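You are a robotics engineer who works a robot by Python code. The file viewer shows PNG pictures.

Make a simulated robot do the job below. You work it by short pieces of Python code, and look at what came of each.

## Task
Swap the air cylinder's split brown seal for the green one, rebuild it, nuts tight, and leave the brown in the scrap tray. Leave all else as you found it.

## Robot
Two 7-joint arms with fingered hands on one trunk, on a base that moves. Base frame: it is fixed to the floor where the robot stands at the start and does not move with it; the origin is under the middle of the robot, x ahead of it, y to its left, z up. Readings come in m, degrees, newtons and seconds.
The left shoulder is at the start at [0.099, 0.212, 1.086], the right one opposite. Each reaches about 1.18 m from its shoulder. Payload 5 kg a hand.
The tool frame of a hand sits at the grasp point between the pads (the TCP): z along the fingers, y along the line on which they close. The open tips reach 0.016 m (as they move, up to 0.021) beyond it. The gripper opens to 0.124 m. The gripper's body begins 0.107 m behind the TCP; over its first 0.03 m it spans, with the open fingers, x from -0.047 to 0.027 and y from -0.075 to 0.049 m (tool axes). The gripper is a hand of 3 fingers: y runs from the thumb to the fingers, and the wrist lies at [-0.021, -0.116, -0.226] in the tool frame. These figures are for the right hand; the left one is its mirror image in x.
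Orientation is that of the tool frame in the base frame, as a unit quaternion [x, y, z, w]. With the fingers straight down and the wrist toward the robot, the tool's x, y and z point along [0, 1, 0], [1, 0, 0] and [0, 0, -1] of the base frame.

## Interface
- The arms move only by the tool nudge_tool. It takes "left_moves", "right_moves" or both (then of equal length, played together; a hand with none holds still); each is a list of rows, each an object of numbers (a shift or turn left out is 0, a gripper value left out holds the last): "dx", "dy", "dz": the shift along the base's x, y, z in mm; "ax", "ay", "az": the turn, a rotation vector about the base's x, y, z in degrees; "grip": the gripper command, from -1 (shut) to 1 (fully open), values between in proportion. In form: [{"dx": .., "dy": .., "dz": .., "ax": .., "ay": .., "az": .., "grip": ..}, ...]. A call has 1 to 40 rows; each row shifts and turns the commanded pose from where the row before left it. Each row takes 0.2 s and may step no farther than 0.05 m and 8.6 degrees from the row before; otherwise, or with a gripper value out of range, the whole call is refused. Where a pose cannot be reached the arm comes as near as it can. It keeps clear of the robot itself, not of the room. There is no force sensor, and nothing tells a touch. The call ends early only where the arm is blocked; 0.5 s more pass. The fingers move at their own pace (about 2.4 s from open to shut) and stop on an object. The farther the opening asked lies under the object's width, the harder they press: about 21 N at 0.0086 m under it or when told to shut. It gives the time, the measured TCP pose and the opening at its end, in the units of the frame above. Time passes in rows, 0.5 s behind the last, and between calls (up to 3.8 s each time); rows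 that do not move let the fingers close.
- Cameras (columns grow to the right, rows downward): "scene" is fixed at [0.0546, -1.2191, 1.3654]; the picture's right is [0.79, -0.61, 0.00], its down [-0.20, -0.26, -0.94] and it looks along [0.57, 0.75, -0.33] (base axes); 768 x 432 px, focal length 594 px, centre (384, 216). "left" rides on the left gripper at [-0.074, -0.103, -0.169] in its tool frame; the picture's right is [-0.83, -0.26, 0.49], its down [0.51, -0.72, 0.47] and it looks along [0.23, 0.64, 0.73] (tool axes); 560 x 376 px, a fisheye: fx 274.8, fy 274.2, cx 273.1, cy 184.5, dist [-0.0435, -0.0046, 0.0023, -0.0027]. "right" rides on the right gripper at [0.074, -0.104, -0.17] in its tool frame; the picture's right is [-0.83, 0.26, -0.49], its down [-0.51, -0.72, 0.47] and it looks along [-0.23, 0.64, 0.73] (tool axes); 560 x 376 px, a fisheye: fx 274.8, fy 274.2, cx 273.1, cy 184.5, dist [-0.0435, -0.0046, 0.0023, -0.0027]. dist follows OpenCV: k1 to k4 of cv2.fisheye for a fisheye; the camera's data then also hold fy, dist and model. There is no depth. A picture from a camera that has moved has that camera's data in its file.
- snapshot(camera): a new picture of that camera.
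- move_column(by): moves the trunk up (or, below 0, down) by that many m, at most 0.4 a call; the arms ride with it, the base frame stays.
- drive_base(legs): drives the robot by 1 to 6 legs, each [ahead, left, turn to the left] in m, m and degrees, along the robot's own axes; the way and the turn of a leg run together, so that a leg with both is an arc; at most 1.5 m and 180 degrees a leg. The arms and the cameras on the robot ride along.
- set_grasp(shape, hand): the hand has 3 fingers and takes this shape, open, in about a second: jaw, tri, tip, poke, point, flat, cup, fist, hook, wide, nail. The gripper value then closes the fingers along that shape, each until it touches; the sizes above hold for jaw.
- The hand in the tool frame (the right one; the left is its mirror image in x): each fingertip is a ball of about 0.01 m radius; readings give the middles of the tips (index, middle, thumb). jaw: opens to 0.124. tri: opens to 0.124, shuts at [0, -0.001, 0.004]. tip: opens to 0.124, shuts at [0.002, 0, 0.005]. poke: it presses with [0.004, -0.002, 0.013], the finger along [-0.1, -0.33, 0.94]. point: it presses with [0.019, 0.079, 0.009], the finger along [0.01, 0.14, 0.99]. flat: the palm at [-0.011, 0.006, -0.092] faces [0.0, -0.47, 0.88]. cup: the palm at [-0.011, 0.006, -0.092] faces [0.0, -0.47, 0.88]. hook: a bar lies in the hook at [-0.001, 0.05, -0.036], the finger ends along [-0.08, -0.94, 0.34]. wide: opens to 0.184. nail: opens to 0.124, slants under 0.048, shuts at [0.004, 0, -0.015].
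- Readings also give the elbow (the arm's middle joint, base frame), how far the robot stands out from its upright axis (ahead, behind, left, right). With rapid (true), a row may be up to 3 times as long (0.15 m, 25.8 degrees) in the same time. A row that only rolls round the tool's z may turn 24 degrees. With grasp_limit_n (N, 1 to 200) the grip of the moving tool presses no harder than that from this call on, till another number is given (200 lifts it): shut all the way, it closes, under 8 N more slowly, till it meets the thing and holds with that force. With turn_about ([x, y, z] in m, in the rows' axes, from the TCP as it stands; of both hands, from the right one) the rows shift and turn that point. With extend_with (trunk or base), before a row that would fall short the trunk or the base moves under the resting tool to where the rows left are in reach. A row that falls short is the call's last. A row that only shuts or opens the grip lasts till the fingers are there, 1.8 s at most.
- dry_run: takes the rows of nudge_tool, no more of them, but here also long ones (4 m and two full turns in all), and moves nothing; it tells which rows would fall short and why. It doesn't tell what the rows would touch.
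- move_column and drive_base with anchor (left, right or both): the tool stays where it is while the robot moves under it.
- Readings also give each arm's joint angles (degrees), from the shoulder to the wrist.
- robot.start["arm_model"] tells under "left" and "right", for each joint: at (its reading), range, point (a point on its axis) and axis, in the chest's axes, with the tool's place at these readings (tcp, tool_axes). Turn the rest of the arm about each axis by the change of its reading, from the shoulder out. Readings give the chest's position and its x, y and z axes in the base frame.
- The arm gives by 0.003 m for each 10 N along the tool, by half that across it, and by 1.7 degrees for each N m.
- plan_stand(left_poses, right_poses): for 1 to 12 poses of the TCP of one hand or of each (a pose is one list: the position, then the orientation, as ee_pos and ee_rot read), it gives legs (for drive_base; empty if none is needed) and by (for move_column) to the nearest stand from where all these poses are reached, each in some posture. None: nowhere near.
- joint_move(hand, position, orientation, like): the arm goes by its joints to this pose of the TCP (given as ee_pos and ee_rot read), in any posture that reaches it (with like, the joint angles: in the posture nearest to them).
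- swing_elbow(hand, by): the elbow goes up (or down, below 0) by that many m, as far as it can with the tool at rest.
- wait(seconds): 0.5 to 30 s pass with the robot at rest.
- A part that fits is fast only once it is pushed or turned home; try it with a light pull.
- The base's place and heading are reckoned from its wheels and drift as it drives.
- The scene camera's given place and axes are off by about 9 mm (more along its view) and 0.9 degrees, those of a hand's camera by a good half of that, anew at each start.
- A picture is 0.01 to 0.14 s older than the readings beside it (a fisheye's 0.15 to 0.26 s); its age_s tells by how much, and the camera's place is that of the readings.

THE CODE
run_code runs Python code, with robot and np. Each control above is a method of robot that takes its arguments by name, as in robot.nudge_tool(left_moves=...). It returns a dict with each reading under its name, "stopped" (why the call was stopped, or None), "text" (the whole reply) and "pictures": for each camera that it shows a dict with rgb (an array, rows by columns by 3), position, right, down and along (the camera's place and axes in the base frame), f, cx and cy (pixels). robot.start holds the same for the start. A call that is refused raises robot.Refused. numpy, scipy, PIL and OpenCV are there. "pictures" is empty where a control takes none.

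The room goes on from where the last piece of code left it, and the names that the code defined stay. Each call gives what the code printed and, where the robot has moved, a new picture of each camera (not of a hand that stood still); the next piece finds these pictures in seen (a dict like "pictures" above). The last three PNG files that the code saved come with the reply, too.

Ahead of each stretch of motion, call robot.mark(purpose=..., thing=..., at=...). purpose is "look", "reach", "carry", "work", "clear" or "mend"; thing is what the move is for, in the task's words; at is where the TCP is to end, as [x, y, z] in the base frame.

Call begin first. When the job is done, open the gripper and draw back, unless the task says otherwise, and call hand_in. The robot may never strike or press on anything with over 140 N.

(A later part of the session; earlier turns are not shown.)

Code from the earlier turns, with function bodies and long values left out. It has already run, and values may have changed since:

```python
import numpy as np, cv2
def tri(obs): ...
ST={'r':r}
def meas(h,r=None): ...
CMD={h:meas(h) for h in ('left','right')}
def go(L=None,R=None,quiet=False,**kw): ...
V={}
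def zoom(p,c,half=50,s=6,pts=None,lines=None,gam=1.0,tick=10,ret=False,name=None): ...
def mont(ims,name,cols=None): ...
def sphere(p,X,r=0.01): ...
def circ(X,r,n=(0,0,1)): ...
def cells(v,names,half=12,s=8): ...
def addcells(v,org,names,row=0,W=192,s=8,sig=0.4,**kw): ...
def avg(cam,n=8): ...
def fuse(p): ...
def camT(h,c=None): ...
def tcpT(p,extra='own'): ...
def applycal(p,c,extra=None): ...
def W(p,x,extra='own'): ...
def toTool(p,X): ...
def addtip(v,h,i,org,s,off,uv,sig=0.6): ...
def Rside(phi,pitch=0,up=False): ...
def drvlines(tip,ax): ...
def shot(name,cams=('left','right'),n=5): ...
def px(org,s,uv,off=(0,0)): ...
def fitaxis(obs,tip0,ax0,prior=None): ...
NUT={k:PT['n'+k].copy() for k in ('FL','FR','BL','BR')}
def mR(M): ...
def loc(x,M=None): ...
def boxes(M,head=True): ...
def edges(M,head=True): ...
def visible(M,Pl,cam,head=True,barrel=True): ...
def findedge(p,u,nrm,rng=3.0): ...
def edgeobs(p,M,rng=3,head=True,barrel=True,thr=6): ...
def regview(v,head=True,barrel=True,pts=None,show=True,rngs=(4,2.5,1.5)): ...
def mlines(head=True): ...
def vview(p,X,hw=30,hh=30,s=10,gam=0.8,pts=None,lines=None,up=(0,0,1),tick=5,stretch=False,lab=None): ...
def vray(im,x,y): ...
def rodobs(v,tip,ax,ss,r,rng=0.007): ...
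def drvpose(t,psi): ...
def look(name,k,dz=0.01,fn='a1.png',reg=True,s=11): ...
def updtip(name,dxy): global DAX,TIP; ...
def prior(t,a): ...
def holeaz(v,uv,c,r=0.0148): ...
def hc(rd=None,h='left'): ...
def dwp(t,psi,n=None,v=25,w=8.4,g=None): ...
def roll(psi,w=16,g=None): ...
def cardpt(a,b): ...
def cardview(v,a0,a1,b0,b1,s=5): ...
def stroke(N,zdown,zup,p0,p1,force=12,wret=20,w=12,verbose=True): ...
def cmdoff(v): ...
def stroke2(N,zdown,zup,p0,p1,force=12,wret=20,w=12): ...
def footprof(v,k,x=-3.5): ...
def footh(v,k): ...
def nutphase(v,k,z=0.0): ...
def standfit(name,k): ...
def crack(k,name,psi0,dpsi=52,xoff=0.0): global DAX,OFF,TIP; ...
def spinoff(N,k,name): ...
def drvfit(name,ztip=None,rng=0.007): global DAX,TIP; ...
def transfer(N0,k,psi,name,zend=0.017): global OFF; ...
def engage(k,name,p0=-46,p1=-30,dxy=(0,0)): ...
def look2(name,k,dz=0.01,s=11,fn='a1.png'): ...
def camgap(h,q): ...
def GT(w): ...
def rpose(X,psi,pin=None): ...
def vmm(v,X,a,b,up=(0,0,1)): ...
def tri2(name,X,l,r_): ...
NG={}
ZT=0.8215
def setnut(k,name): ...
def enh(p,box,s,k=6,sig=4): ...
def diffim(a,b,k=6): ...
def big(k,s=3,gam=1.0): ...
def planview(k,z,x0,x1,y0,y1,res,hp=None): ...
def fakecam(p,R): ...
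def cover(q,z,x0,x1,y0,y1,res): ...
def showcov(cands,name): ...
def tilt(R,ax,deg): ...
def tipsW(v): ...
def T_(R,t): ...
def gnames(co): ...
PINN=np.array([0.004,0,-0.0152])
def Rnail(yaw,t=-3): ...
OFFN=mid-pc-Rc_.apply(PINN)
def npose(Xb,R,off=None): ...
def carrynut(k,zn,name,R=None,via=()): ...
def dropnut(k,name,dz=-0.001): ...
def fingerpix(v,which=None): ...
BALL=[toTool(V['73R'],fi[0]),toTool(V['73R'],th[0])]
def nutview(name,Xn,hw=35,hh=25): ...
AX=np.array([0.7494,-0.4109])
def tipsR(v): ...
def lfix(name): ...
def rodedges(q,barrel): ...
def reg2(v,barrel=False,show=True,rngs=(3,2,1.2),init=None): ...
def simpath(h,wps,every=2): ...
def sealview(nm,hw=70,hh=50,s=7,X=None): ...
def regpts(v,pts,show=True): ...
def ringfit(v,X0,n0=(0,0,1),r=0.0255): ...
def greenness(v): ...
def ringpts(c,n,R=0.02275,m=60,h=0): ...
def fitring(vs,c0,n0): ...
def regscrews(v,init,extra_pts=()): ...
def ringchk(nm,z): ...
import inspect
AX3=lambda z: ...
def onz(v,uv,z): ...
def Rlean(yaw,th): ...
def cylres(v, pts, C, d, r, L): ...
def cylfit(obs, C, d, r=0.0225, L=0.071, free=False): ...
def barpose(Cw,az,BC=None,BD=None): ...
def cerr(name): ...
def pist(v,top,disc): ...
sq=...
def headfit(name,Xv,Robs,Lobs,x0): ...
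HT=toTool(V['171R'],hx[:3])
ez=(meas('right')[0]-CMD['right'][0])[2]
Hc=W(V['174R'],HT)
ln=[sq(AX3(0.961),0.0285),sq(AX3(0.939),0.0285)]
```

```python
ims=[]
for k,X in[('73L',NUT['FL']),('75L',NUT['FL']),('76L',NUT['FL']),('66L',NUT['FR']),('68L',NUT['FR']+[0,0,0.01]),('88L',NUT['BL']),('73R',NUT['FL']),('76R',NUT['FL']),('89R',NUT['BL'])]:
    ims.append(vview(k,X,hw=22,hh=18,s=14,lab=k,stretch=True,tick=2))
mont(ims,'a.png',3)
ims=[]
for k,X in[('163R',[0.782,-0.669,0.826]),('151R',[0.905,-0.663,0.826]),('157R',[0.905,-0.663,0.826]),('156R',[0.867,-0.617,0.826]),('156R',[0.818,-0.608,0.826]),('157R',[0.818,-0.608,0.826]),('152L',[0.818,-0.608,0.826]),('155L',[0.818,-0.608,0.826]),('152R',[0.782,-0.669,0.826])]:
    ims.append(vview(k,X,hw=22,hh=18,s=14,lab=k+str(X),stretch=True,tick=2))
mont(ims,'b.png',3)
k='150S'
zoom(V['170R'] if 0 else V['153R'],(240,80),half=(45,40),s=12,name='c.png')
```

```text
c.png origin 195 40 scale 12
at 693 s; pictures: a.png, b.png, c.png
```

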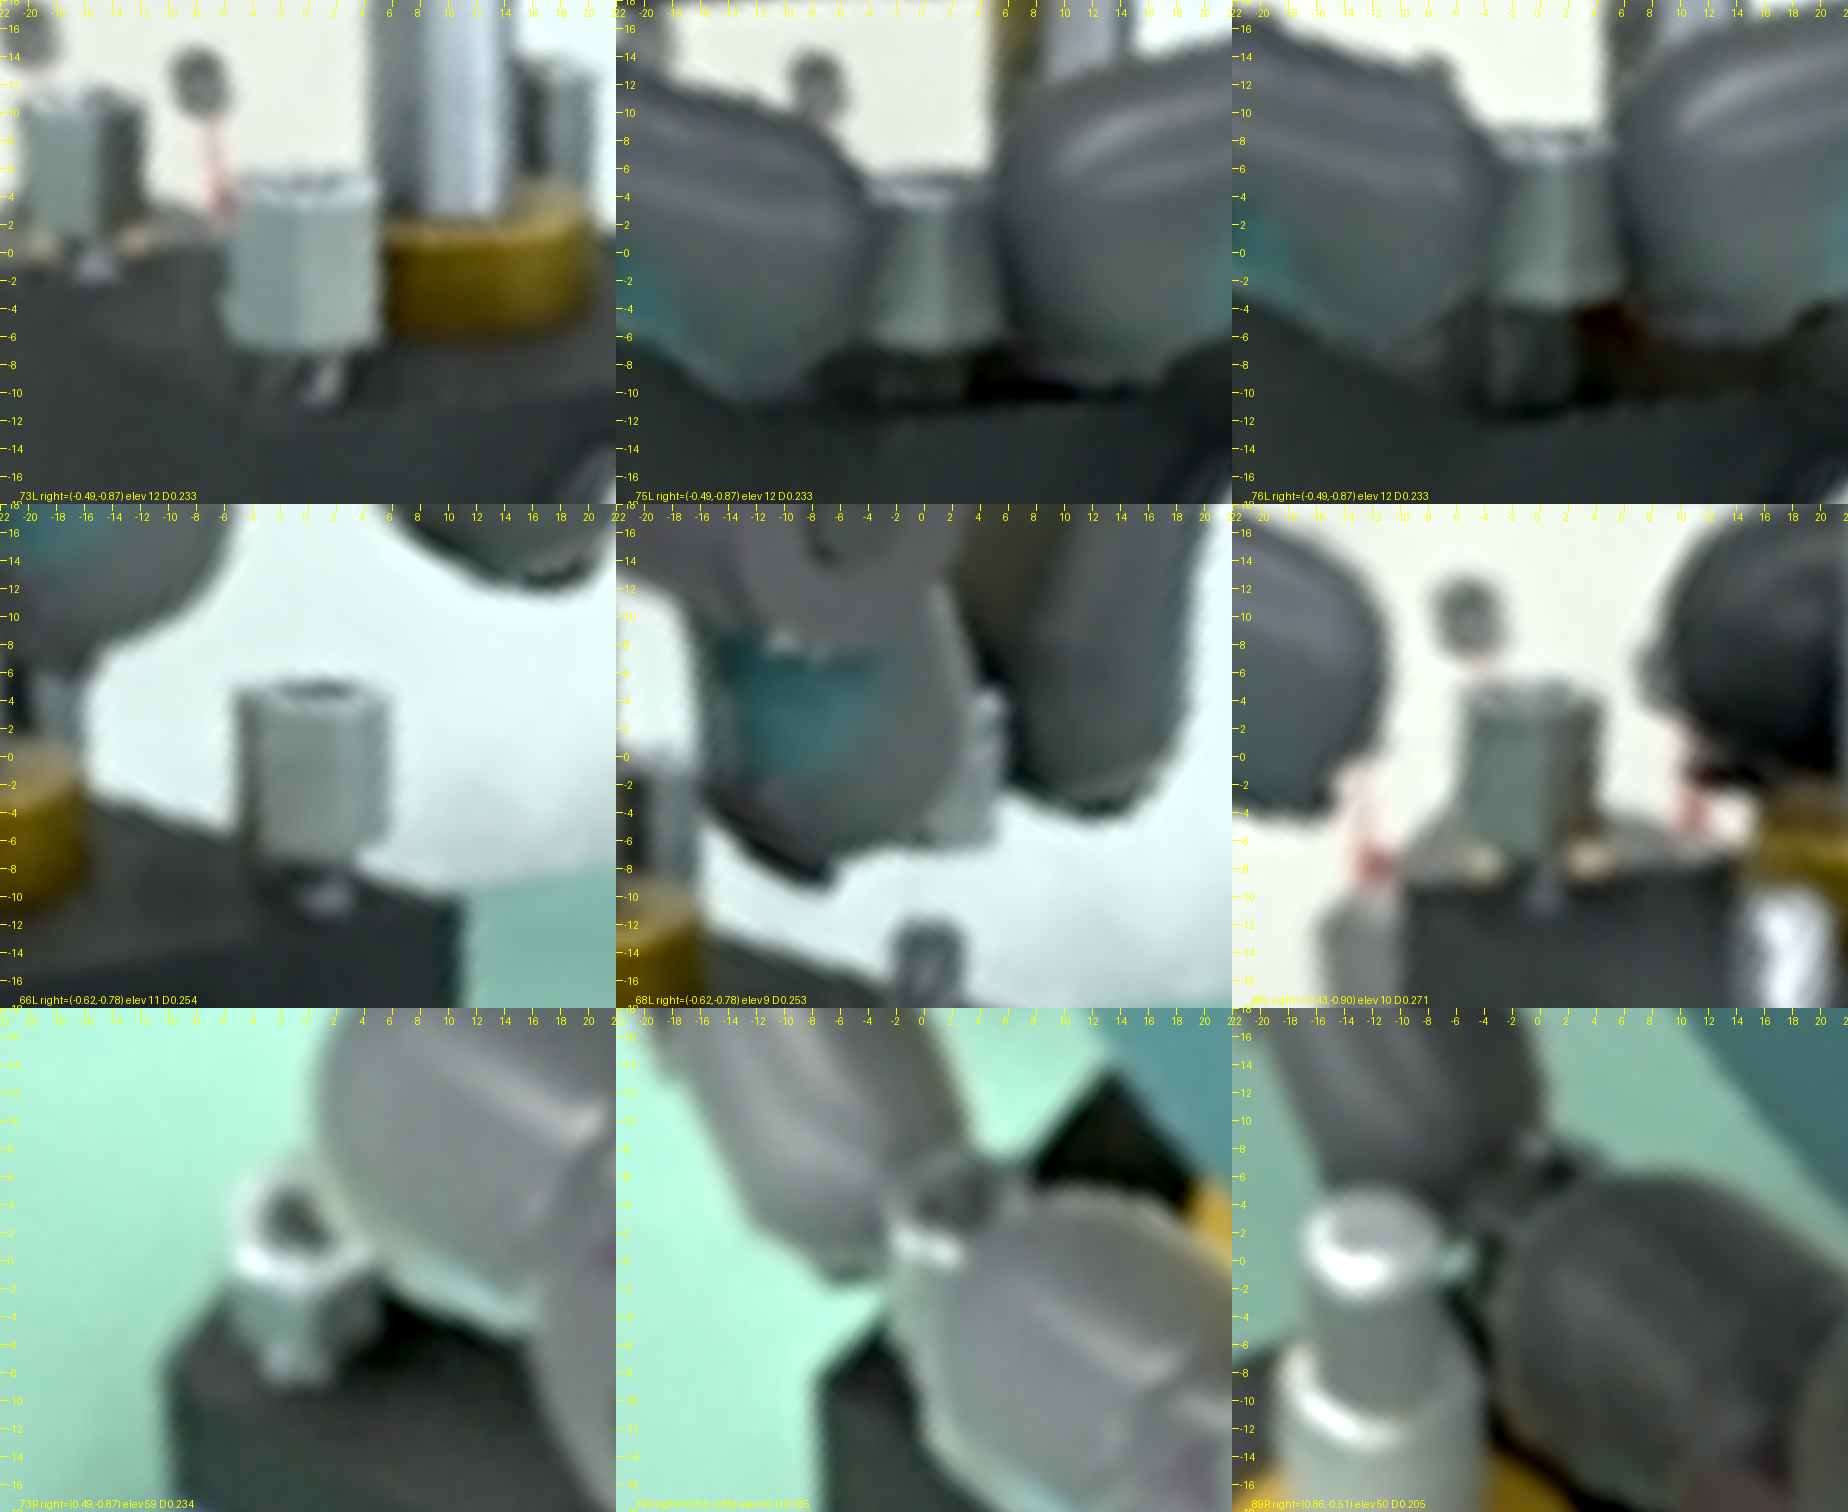

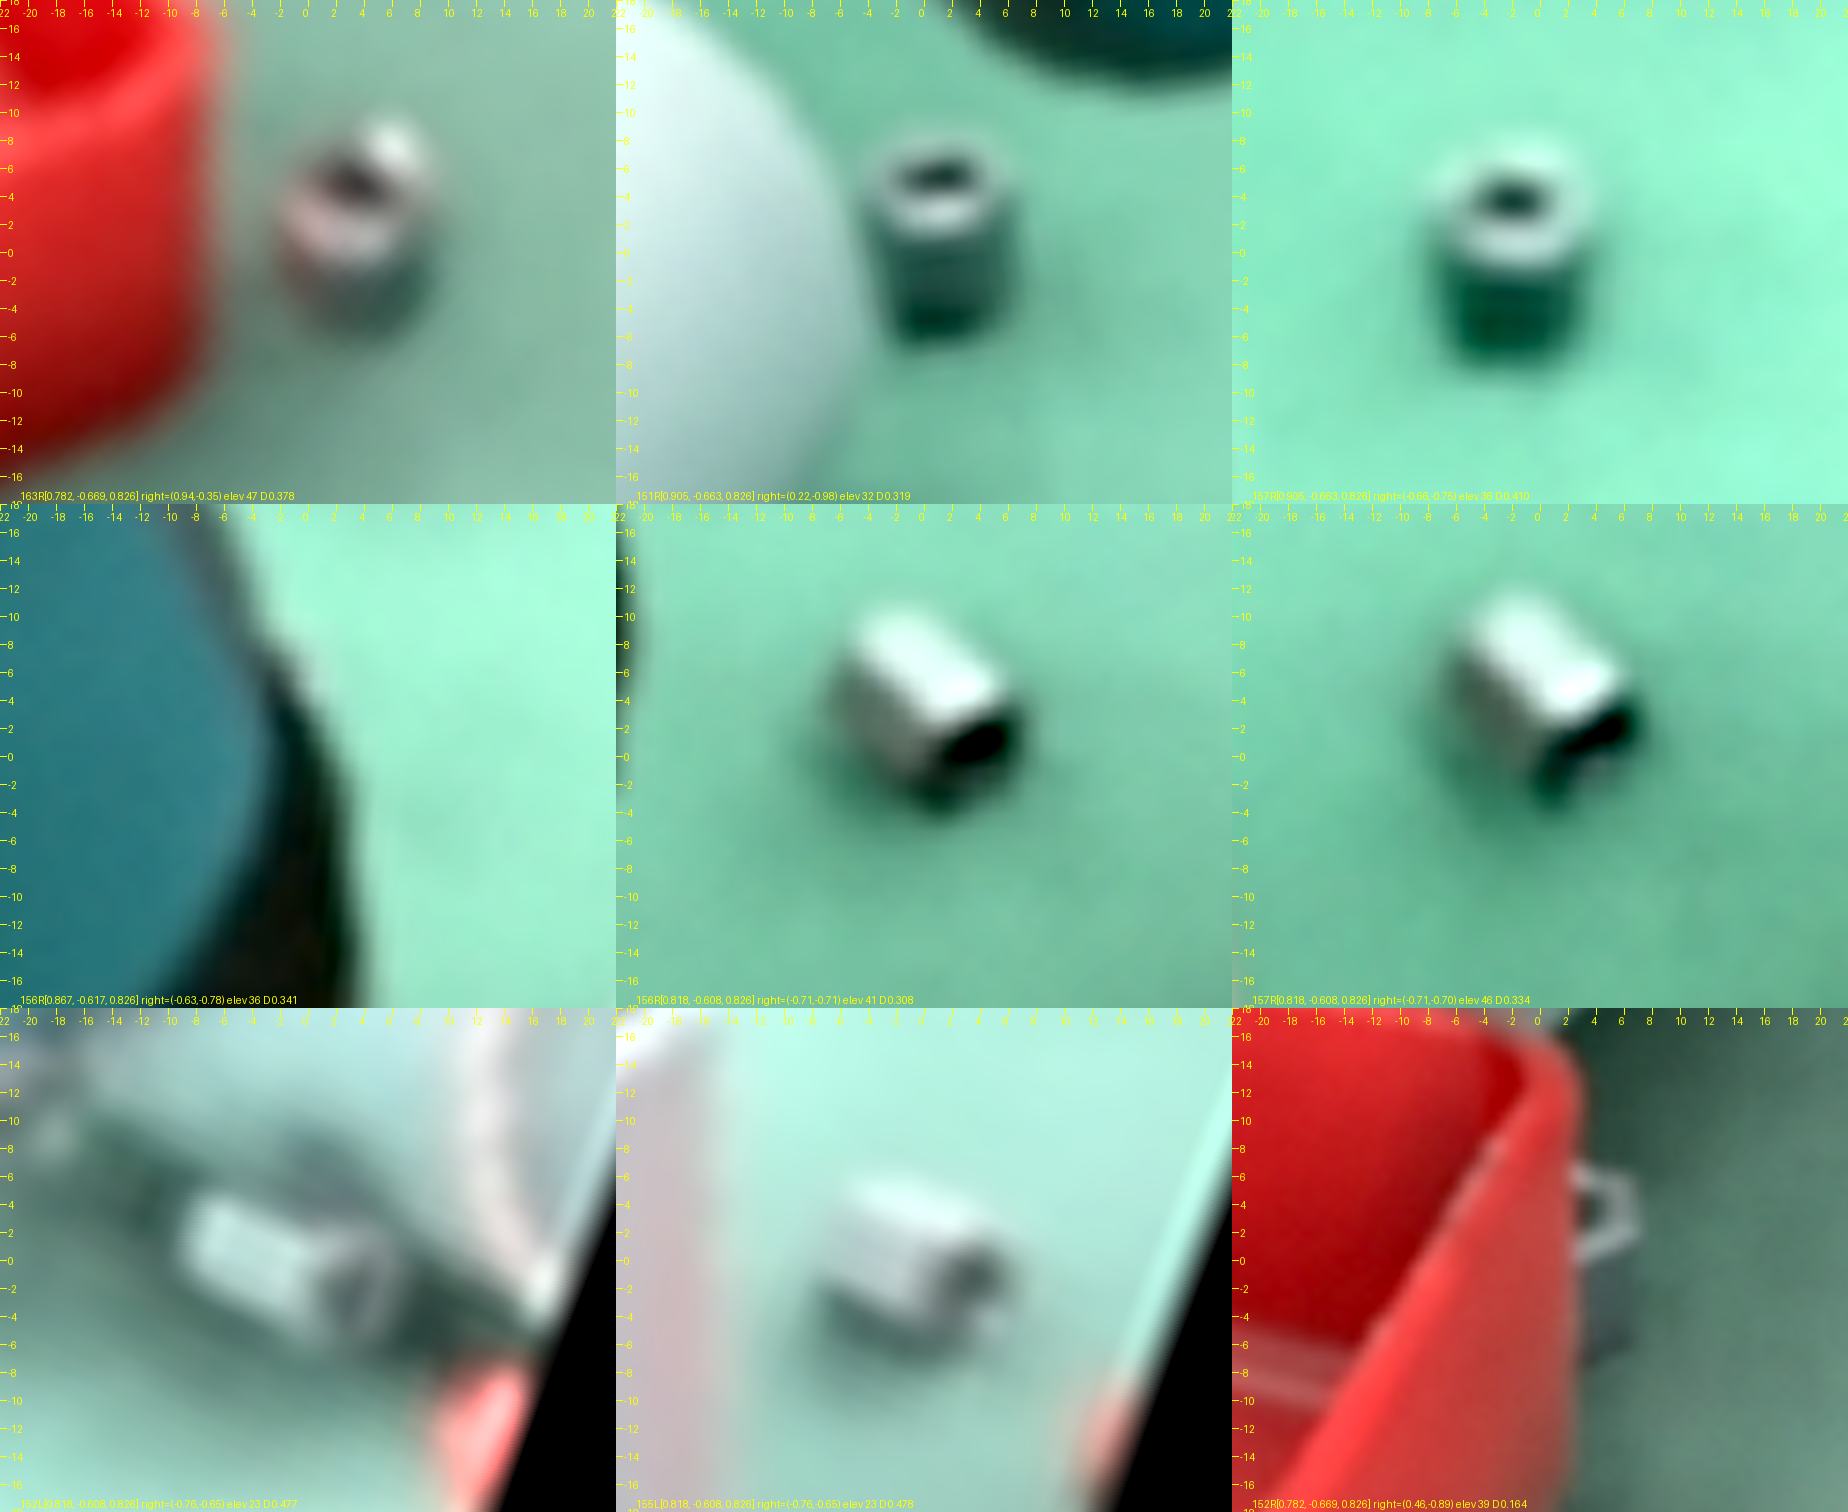

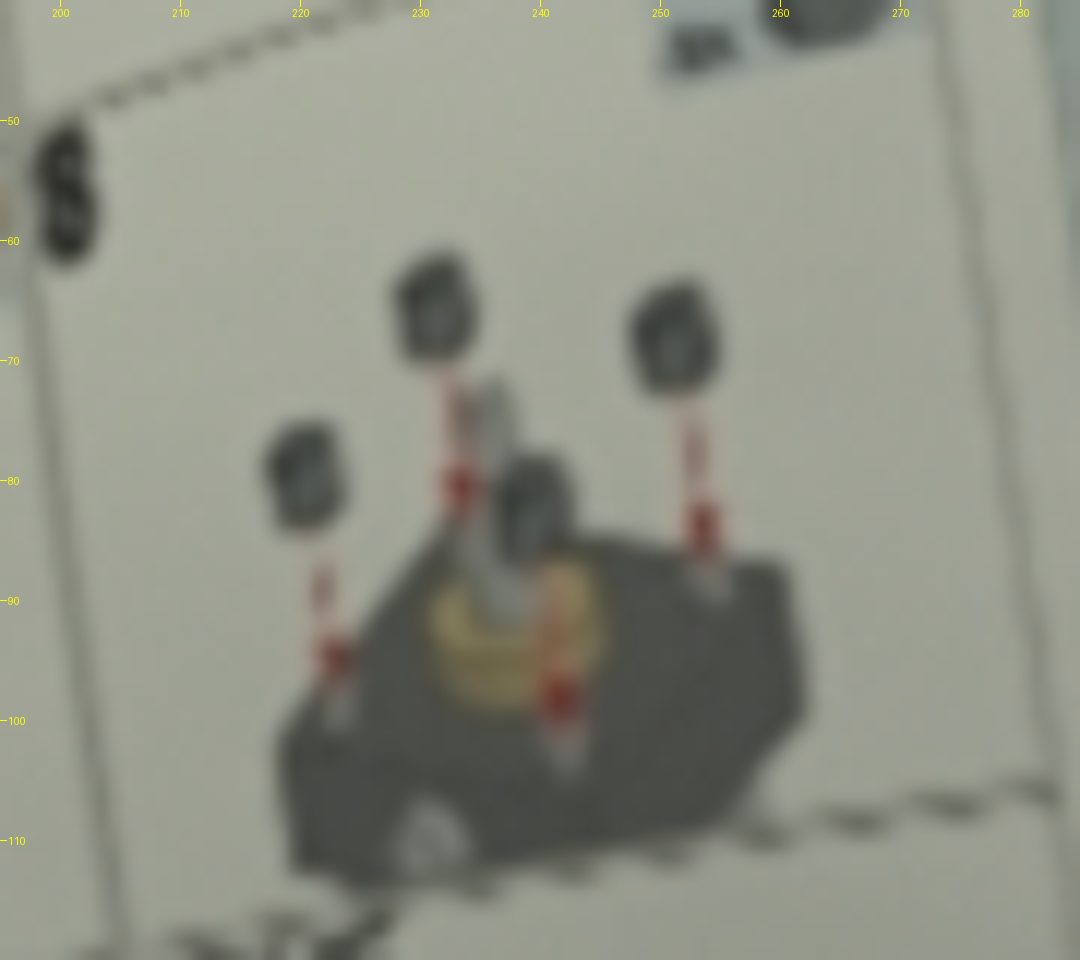

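```python
XA=[0.905,-0.663,0.826]
PA,res=tri([vmm('151R',XA,1.0,5.3),vmm('157R',XA,-2,3.6)]);print(PA,res)
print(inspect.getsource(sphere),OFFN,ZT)
mont([planview(k,0.829,0.76,0.93,-0.70,-0.57,0.0003) for k in ['157R','155R','162S']],'a.png')
ims=[]
for k in ['90R','85R']+[k for k in V if k.startswith('91') or k.startswith('86')]:
    print(k);ims.append(vview(k,W(V[k],PINN),hw=30,hh=25,s=10,lab=k,stretch=True))
mont(ims,'b.png',3)
```

```text
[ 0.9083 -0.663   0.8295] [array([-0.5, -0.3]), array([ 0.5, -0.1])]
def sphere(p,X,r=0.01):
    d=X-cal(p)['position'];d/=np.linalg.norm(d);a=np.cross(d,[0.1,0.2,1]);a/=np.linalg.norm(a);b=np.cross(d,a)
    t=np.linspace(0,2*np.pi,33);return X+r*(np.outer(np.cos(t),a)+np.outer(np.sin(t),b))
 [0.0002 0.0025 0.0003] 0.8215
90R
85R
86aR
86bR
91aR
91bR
at 693 s; pictures: a.png, b.png
```

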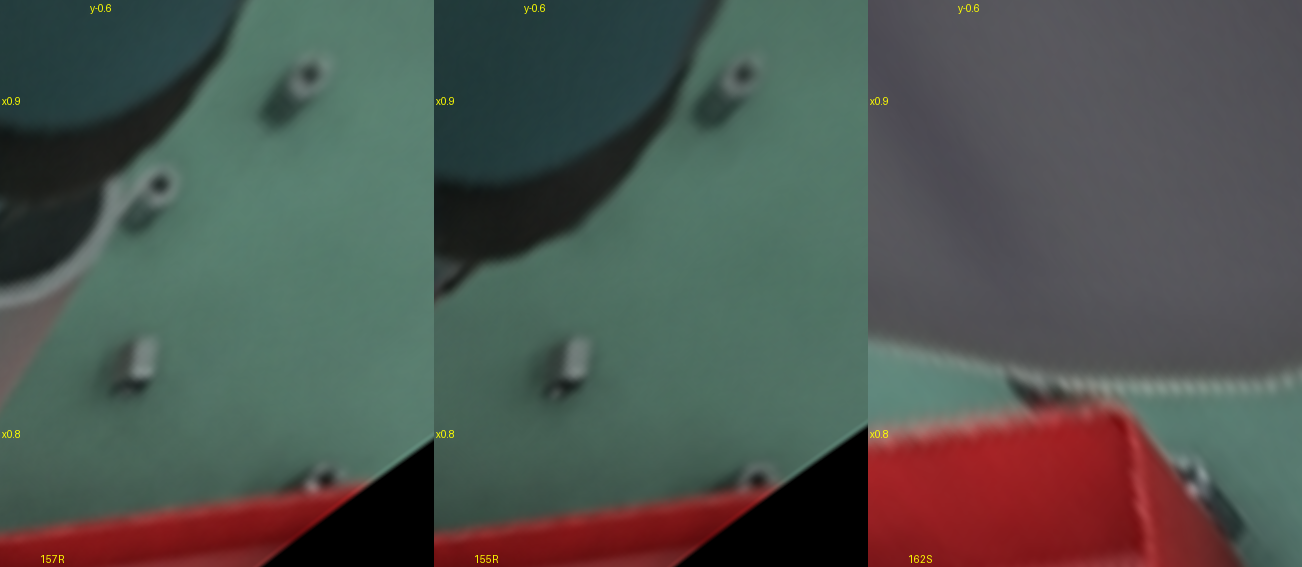

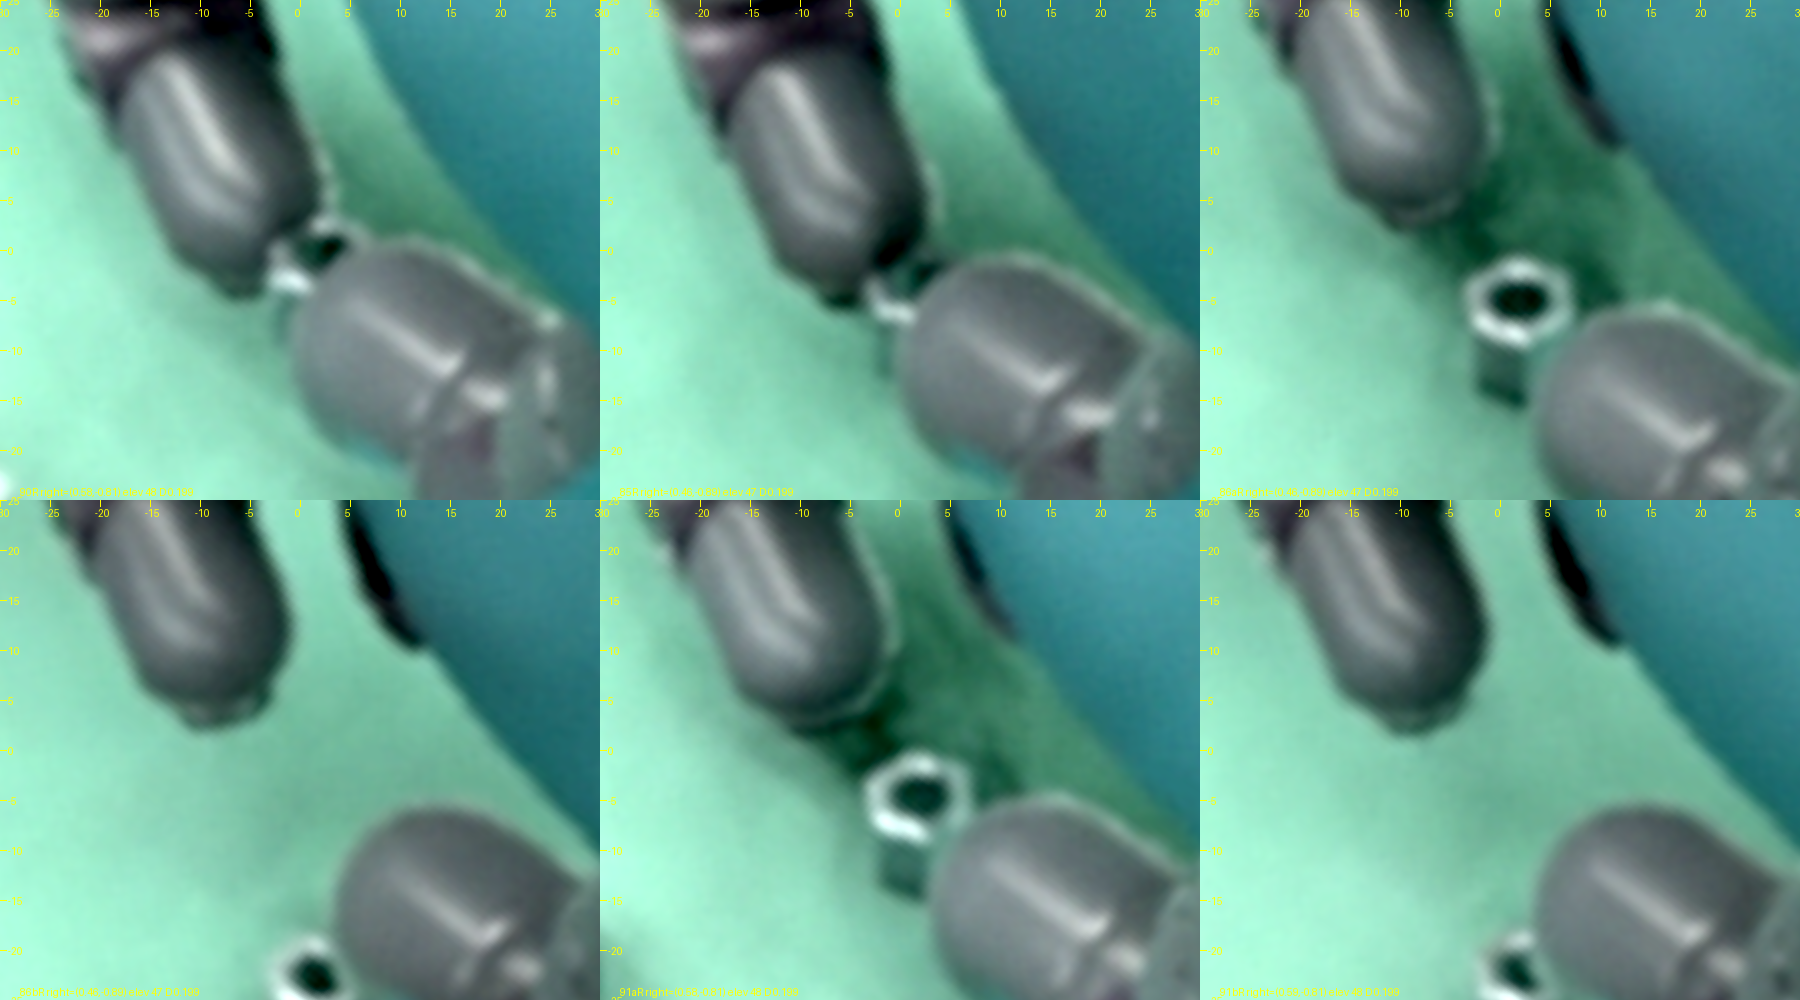

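```python
robot.mark(purpose='clear',thing='cylinder head',at=[0.755,-0.46,1.04])
go(R=[dict(d=[0,0,0.005],n=1),dict(n=1,g=GT(0.076)),dict(d=[0,0,0.075],n=3),dict(p=[0.81,-0.58,1.0],v=45,R=Rnail(76,-2))],quiet=True)
RA=Rnail(66,-4.5);PA=np.array([0.908,-0.663,0.829]);pA=npose(PA,RA,np.array([0.001,0.0005,0]))
robot.mark(purpose='reach',thing='first nut',at=pA.tolist())
ST['r']=robot.set_grasp(shape='nail',hand='right')
go(R=[dict(p=pA+[-0.005,0.005,0.05],R=RA,v=32,g=GT(0.022)),dict(p=pA+[0,0,0.012],n=3),dict(n=2)],grasp_limit_n=5)
shot('176',('right','left','scene'),n=6)
print(ST['r']['right_fingertips'])
ims=[vview('176R',W(V['176R'],PINN)-[0,0,0.012],hw=22,hh=18,s=14,lab='A',stretch=True,tick=2)]
for X in [[0.874,-0.617,0.826],[0.821,-0.61,0.824],[0.786,-0.669,0.826]]: ims.append(vview('176R',X,hw=22,hh=18,s=14,lab=str(X),stretch=True,tick=2))
mont(ims,'a.png',2)
```

```text
t 700.7 stopped: None chest [0.1739, -0.3732, 1.3344]
left [ 0.7532 -0.2376  1.0262] err mm [0.5 0.1 1.2] deg [ 0.01 -0.05  0.08] w 0.0214 q [90.3, 57.4, -119.9, 133.8, -51.2, -81.3, 114.5]
right [ 0.9127 -0.6657  0.8265] err mm [ 1.6 -1.7  0.7] deg [0.48 0.26 0.09] w 0.0217 q [69.2, 49.2, -64.3, 74.6, 104.1, -53.2, -59.5]
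[[0.0048, 0.0209, -0.0141], [-0.0132, -0.0051, -0.0574], [0.0032, -0.022, -0.0156]]
at 701 s; pictures: scene, right, a.png
```

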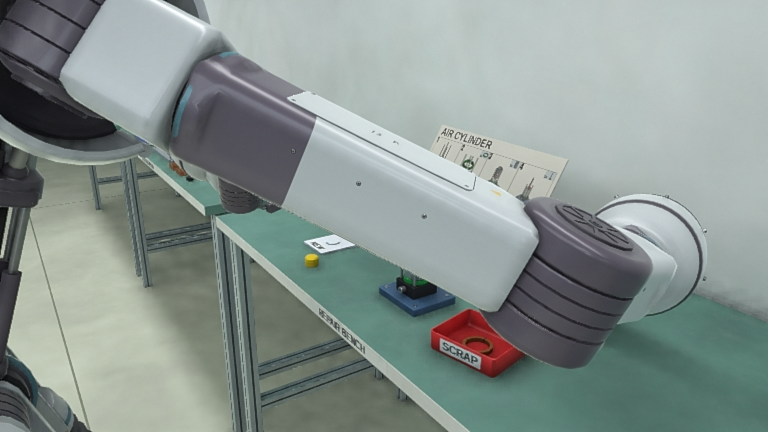

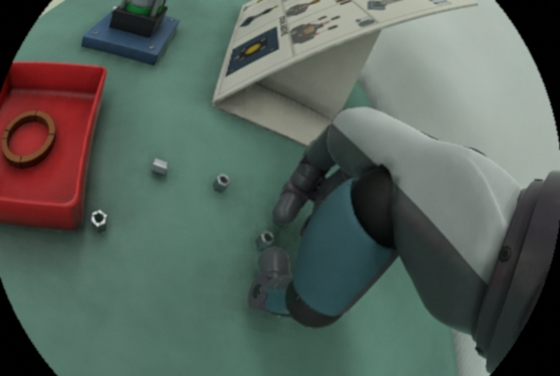

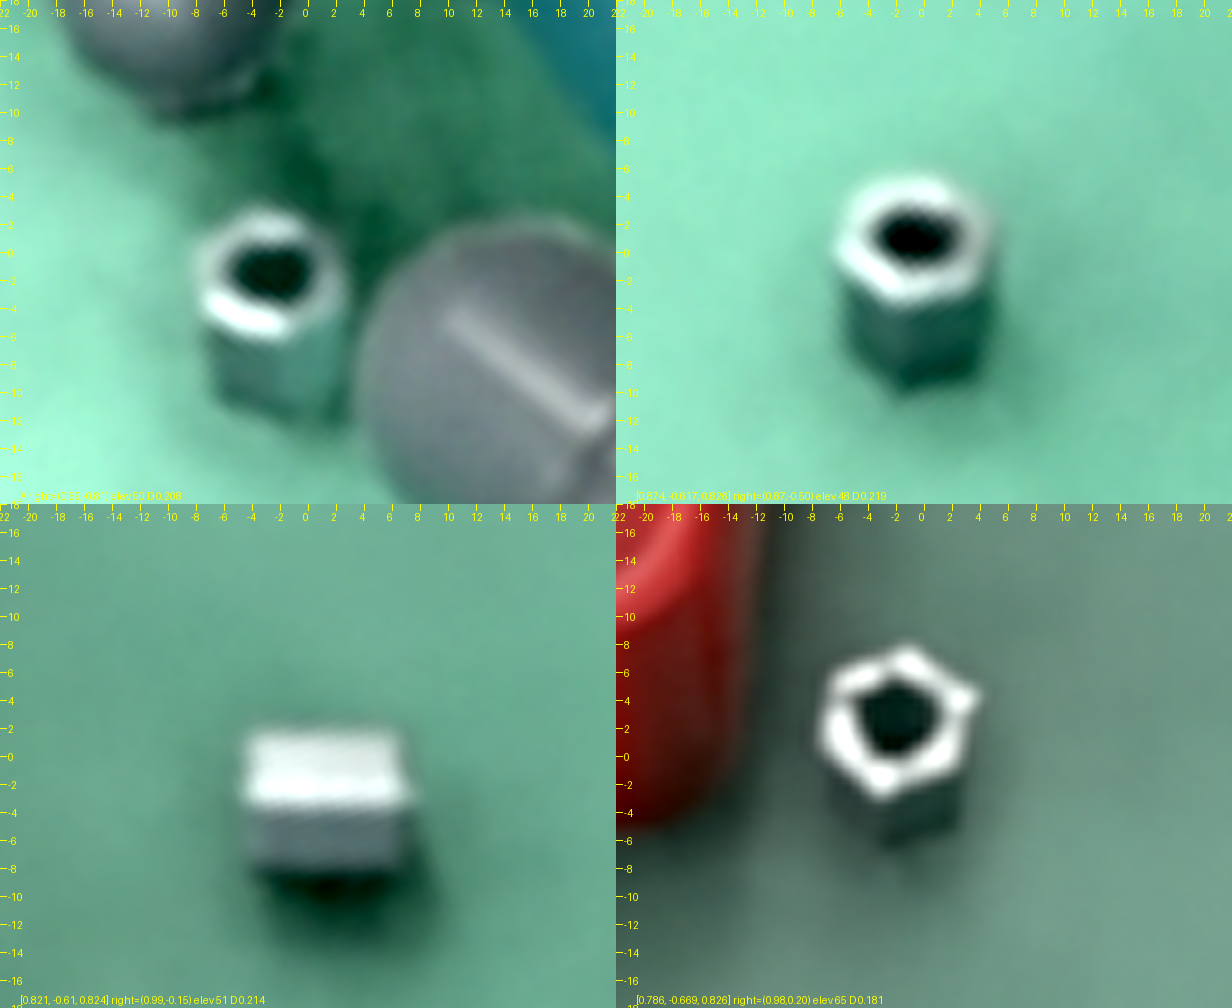

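```python
go(R=[dict(d=[-0.003,0.0023,-0.003],n=1),dict(d=[0,0,-0.0105],n=3),dict(n=2)])
shot('177',('right',),n=6)
def pv(k,dz=0,hw=22,hh=18,s=14): return vview(k,W(V[k],PINN)+[0,0,dz],hw=hw,hh=hh,s=s,lab=k,stretch=True,tick=2)
mont([pv('177R'),pv('88R'),pv('90R')],'a.png')
```

```text
t 702.2 stopped: None chest [0.1734, -0.3716, 1.336]
left [ 0.7527 -0.2376  1.0262] err mm [-0.   0.1  1.2] deg [ 0.01 -0.05  0.08] w 0.0214 q [90.3, 57.3, -119.9, 133.8, -51.2, -81.3, 114.5]
right [ 0.911  -0.6635  0.816 ] err mm [ 2.9 -1.8  3.7] deg [ 0.34  0.18 -0.03] w 0.0228 q [68.4, 48.8, -64.2, 74.2, 103.8, -52.6, -59.9]
at 702 s; pictures: scene, right, a.png
```

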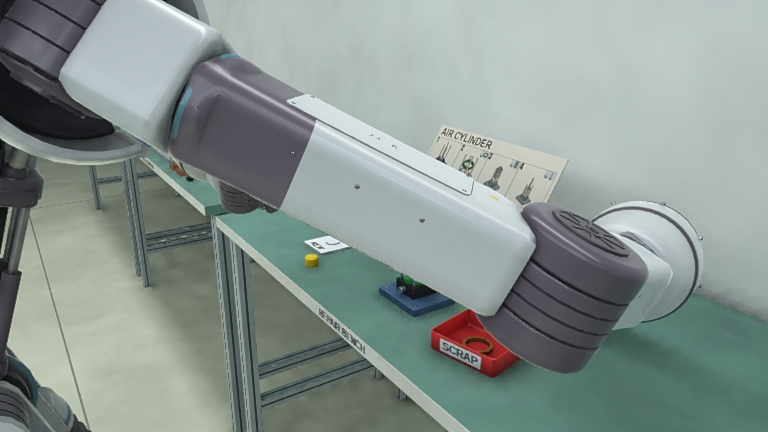

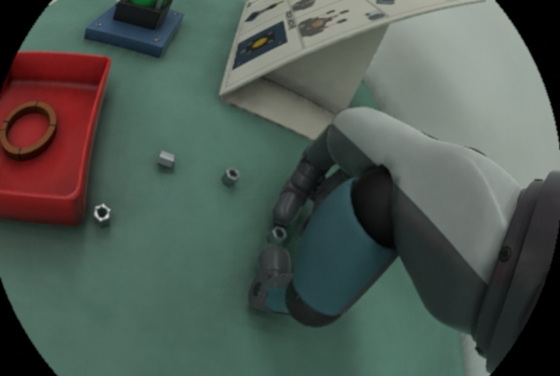

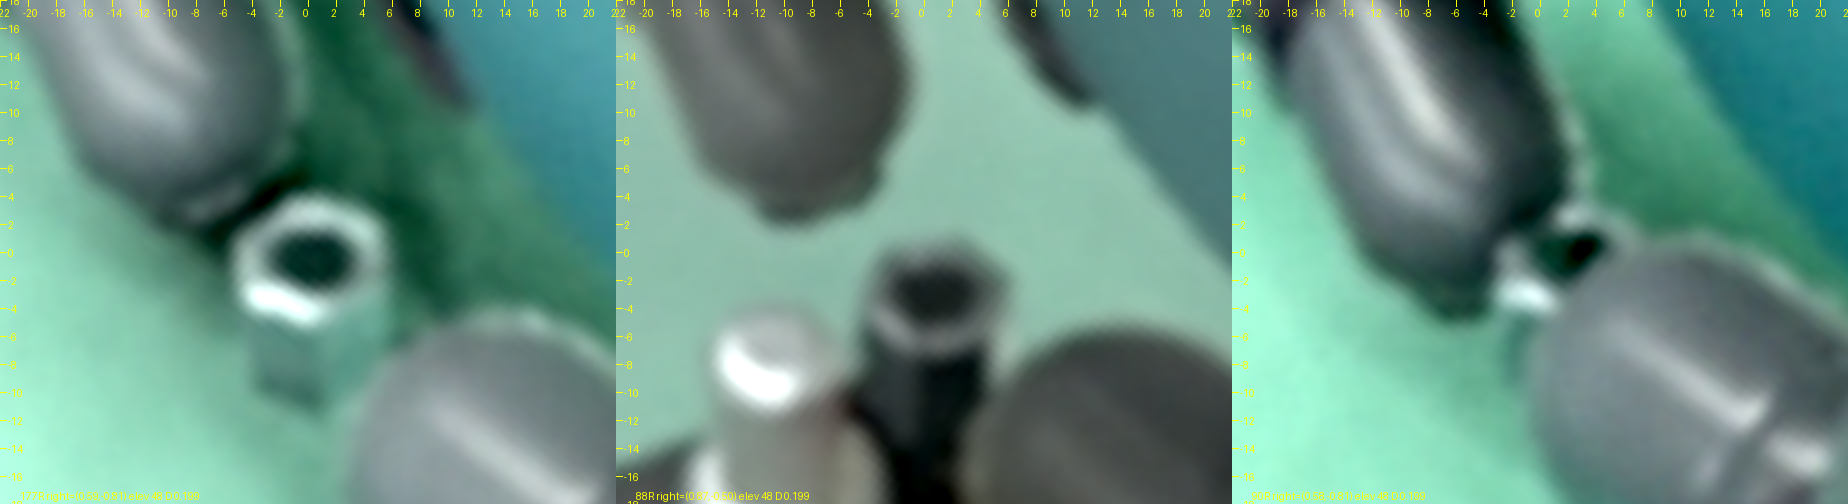

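```python
go(R=[dict(d=[0,0,0.0018],n=1),dict(n=1,g=-1),dict(n=1)],grasp_limit_n=5)
print(ST['r']['right_fingertips'])
robot.mark(purpose='carry',thing='first nut, to the back left stud',at=[0.773,-0.392,0.961])
go(R=[dict(d=[0,0,0.024],n=3),dict(n=1)])
print(ST['r']['right_fingertips'])
shot('178',('right',),n=4)
mont([pv('178R'),pv('90R')],'a.png')
```

```text
t 704.1 stopped: None chest [0.1738, -0.3743, 1.3357]
left [ 0.7532 -0.2377  1.0265] err mm [0.5 0.  1.5] deg [ 0.01 -0.05  0.08] w 0.0214 q [90.3, 57.4, -119.9, 133.8, -51.2, -81.3, 114.5]
right [ 0.9099 -0.6633  0.8163] err mm [ 1.8 -1.6  2.2] deg [ 0.46  0.16 -0.02] w 0.0051 q [68.3, 48.8, -64.2, 74.3, 103.9, -52.6, -60.0]
[[0.0064, 0.0109, -0.014], [-0.0128, -0.0044, -0.0647], [0.0027, -0.0147, -0.0165]]
t 705.1 stopped: None chest [0.1736, -0.3743, 1.3358]
left [ 0.7531 -0.2377  1.0265] err mm [0.4 0.  1.5] deg [ 0.01 -0.05  0.08] w 0.0215 q [90.3, 57.4, -119.9, 133.8, -51.2, -81.3, 114.5]
right [ 0.9109 -0.6639  0.8399] err mm [ 2.8 -2.2  1.8] deg [ 0.46  0.16 -0.02] w 0.005 q [69.3, 49.9, -63.6, 76.4, 103.3, -53.6, -57.8]
[[0.0064, 0.0109, -0.014], [-0.012, -0.0038, -0.0687], [0.0027, -0.0147, -0.0165]]
at 705 s; pictures: scene, right, a.png
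```

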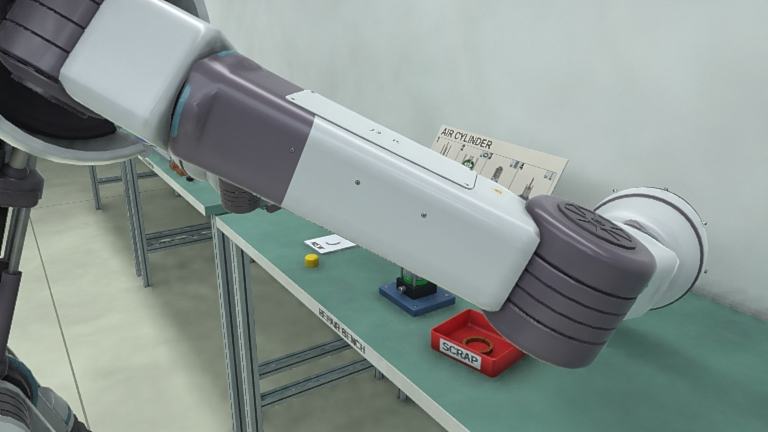

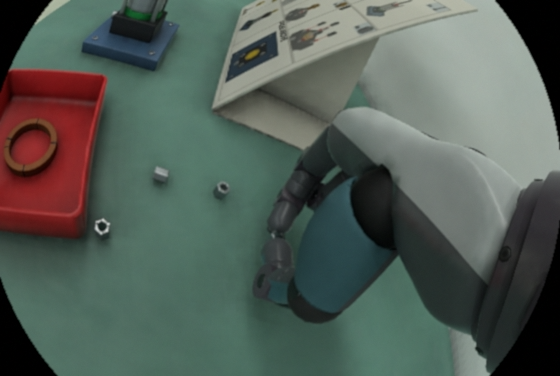

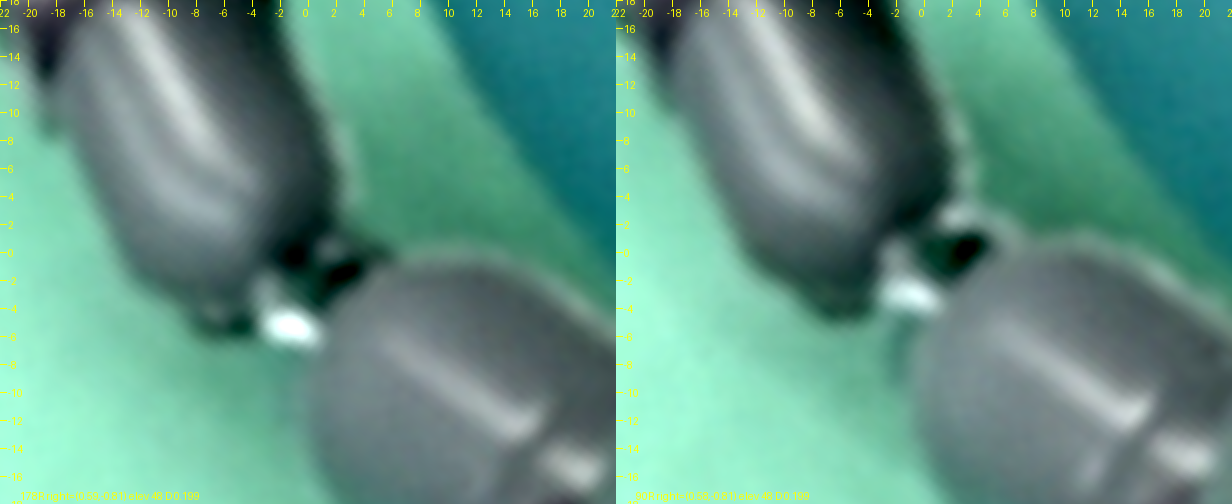

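```python
RS=Rnail(96,-4.5);EC=np.array([0.003,0.002,0.001])
NT=np.array([0.0042,-0.0017,-0.0140])  # nut top centre in the tool
def nutcmd(k,ztop,R,NT_=None,E=None): return np.r_[NUT[k][:2],ztop]-R.apply(NT if NT_ is None else NT_)-(EC if E is None else E)
pS=nutcmd('BL',0.9865,RS)
go(R=[dict(p=[0.89,-0.65,0.90],v=30),dict(p=[0.82,-0.54,0.995],R=Rnail(86,-4.5),v=32),dict(p=pS+[0.008,-0.03,0.035],R=RS,v=30),dict(p=pS+[0,0,0.028],n=2),dict(p=pS,n=3),dict(n=2)])
shot('179',('right','left'),n=6)
regview('179L');V['179R']['extra']=np.r_[-0.001,0.003,0,0,0,0];regview('179R')
print(cerr('179'),W(V['179R'],NT)-NUT['BL'])
def studview(name,k,z=0.975,hw=22,hh=20,s=16):
    Nn=W(V[name+'R'],NT);S=np.r_[NUT[k][:2],0.9683]
    return [vview(name+c,np.r_[NUT[k][:2],z],hw=hw,hh=hh,s=s,lab=name+c,stretch=True,tick=2,pts=[Nn,S],lines=[np.array([np.r_[S[:2],0.955],np.r_[S[:2],0.995]])]) for c in 'RL']
mont(studview('179','BL'),'a.png')
```

```text
t 709.5 stopped: None chest [0.1737, -0.3744, 1.3357]
left [ 0.7531 -0.2377  1.0265] err mm [0.4 0.  1.5] deg [ 0.01 -0.05  0.08] w 0.0215 q [90.3, 57.4, -119.9, 133.8, -51.2, -81.3, 114.5]
right [ 0.7766 -0.3918  0.9733] err mm [ 3.8 -1.6  1.6] deg [-0.16  0.33 -0.02] w 0.005 q [79.0, 40.2, -69.4, 101.3, 97.9, -64.4, -45.1]
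179L n 93 med|r| 0.26 E [-0.4  1.4  0.7] [-0.04  0.08 -0.04]
179R n 91 med|r| 0.24 E [-0.2  3.9 -0.9] [-0.01  0.15 -0.03]
[0.0037 0.0021 0.0004] [0.0008 0.0001 0.0148]
at 710 s; pictures: scene, right, a.png
```

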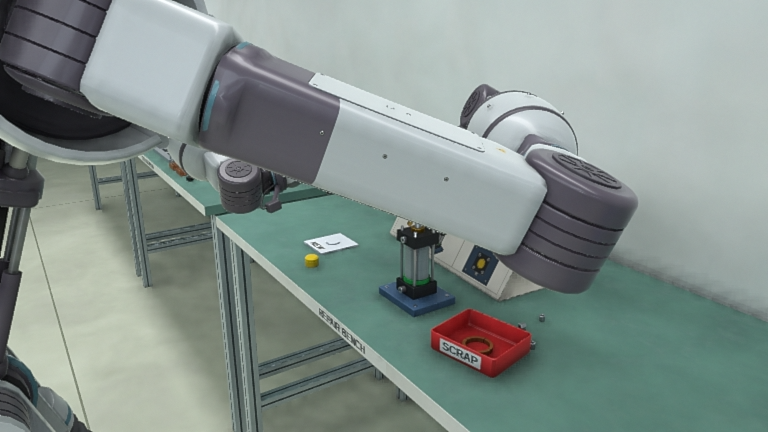

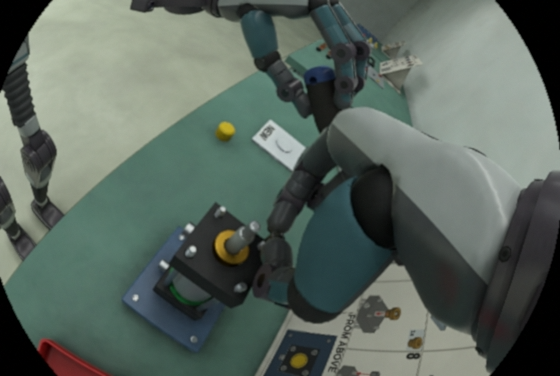

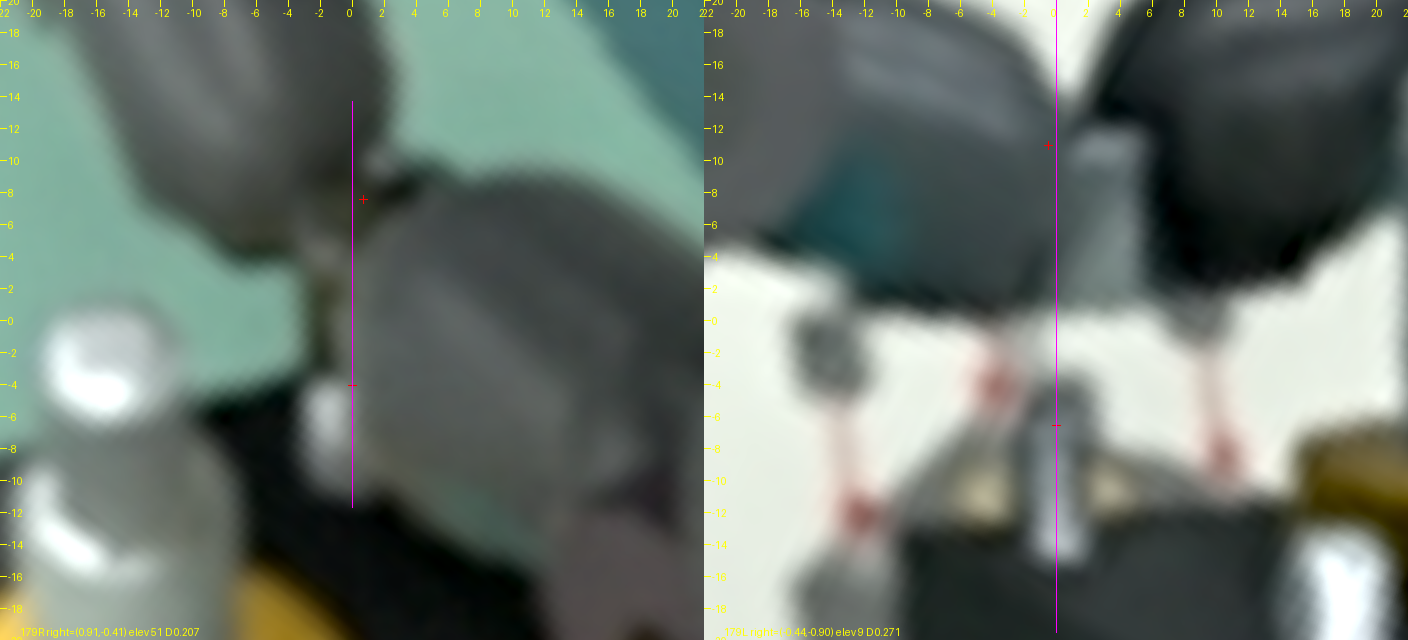

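```python
def hexl(Ct,ph,ax=(0,0,1),h=0.0103,r=0.00577):
    ax=np.array(ax,float);ax/=np.linalg.norm(ax);a=np.array([1.,0,0])-ax*ax[0];a/=np.linalg.norm(a);b=np.cross(ax,a)
    t=np.radians(ph+60*np.arange(7));P=np.array(Ct)+r*(np.outer(np.cos(t),a)+np.outer(np.sin(t),b))
    return [P,P-ax*h]+[np.array([p,p-ax*h]) for p in P[:6]]+[circ(Ct,0.003,ax)]
Nn=W(V['179R'],NT)+[0.0005,-0.001,0]
ims=[]
for c in 'RL':
    for L_ in (None,hexl(Nn,96+6+30)+[circ(np.r_[NUT['BL'][:2],z],0.0027) for z in(0.9683,0.9605)]):
        ims.append(vview('179'+c,np.r_[NUT['BL'][:2],0.976],hw=12,hh=16,s=20,lab=c,stretch=True,tick=2,lines=L_,gam=0.55))
mont(ims,'a.png');print(Nn-NUT['BL'])
```

```text
[ 0.0013 -0.0009  0.0148]
at 710 s; pictures: a.png
```

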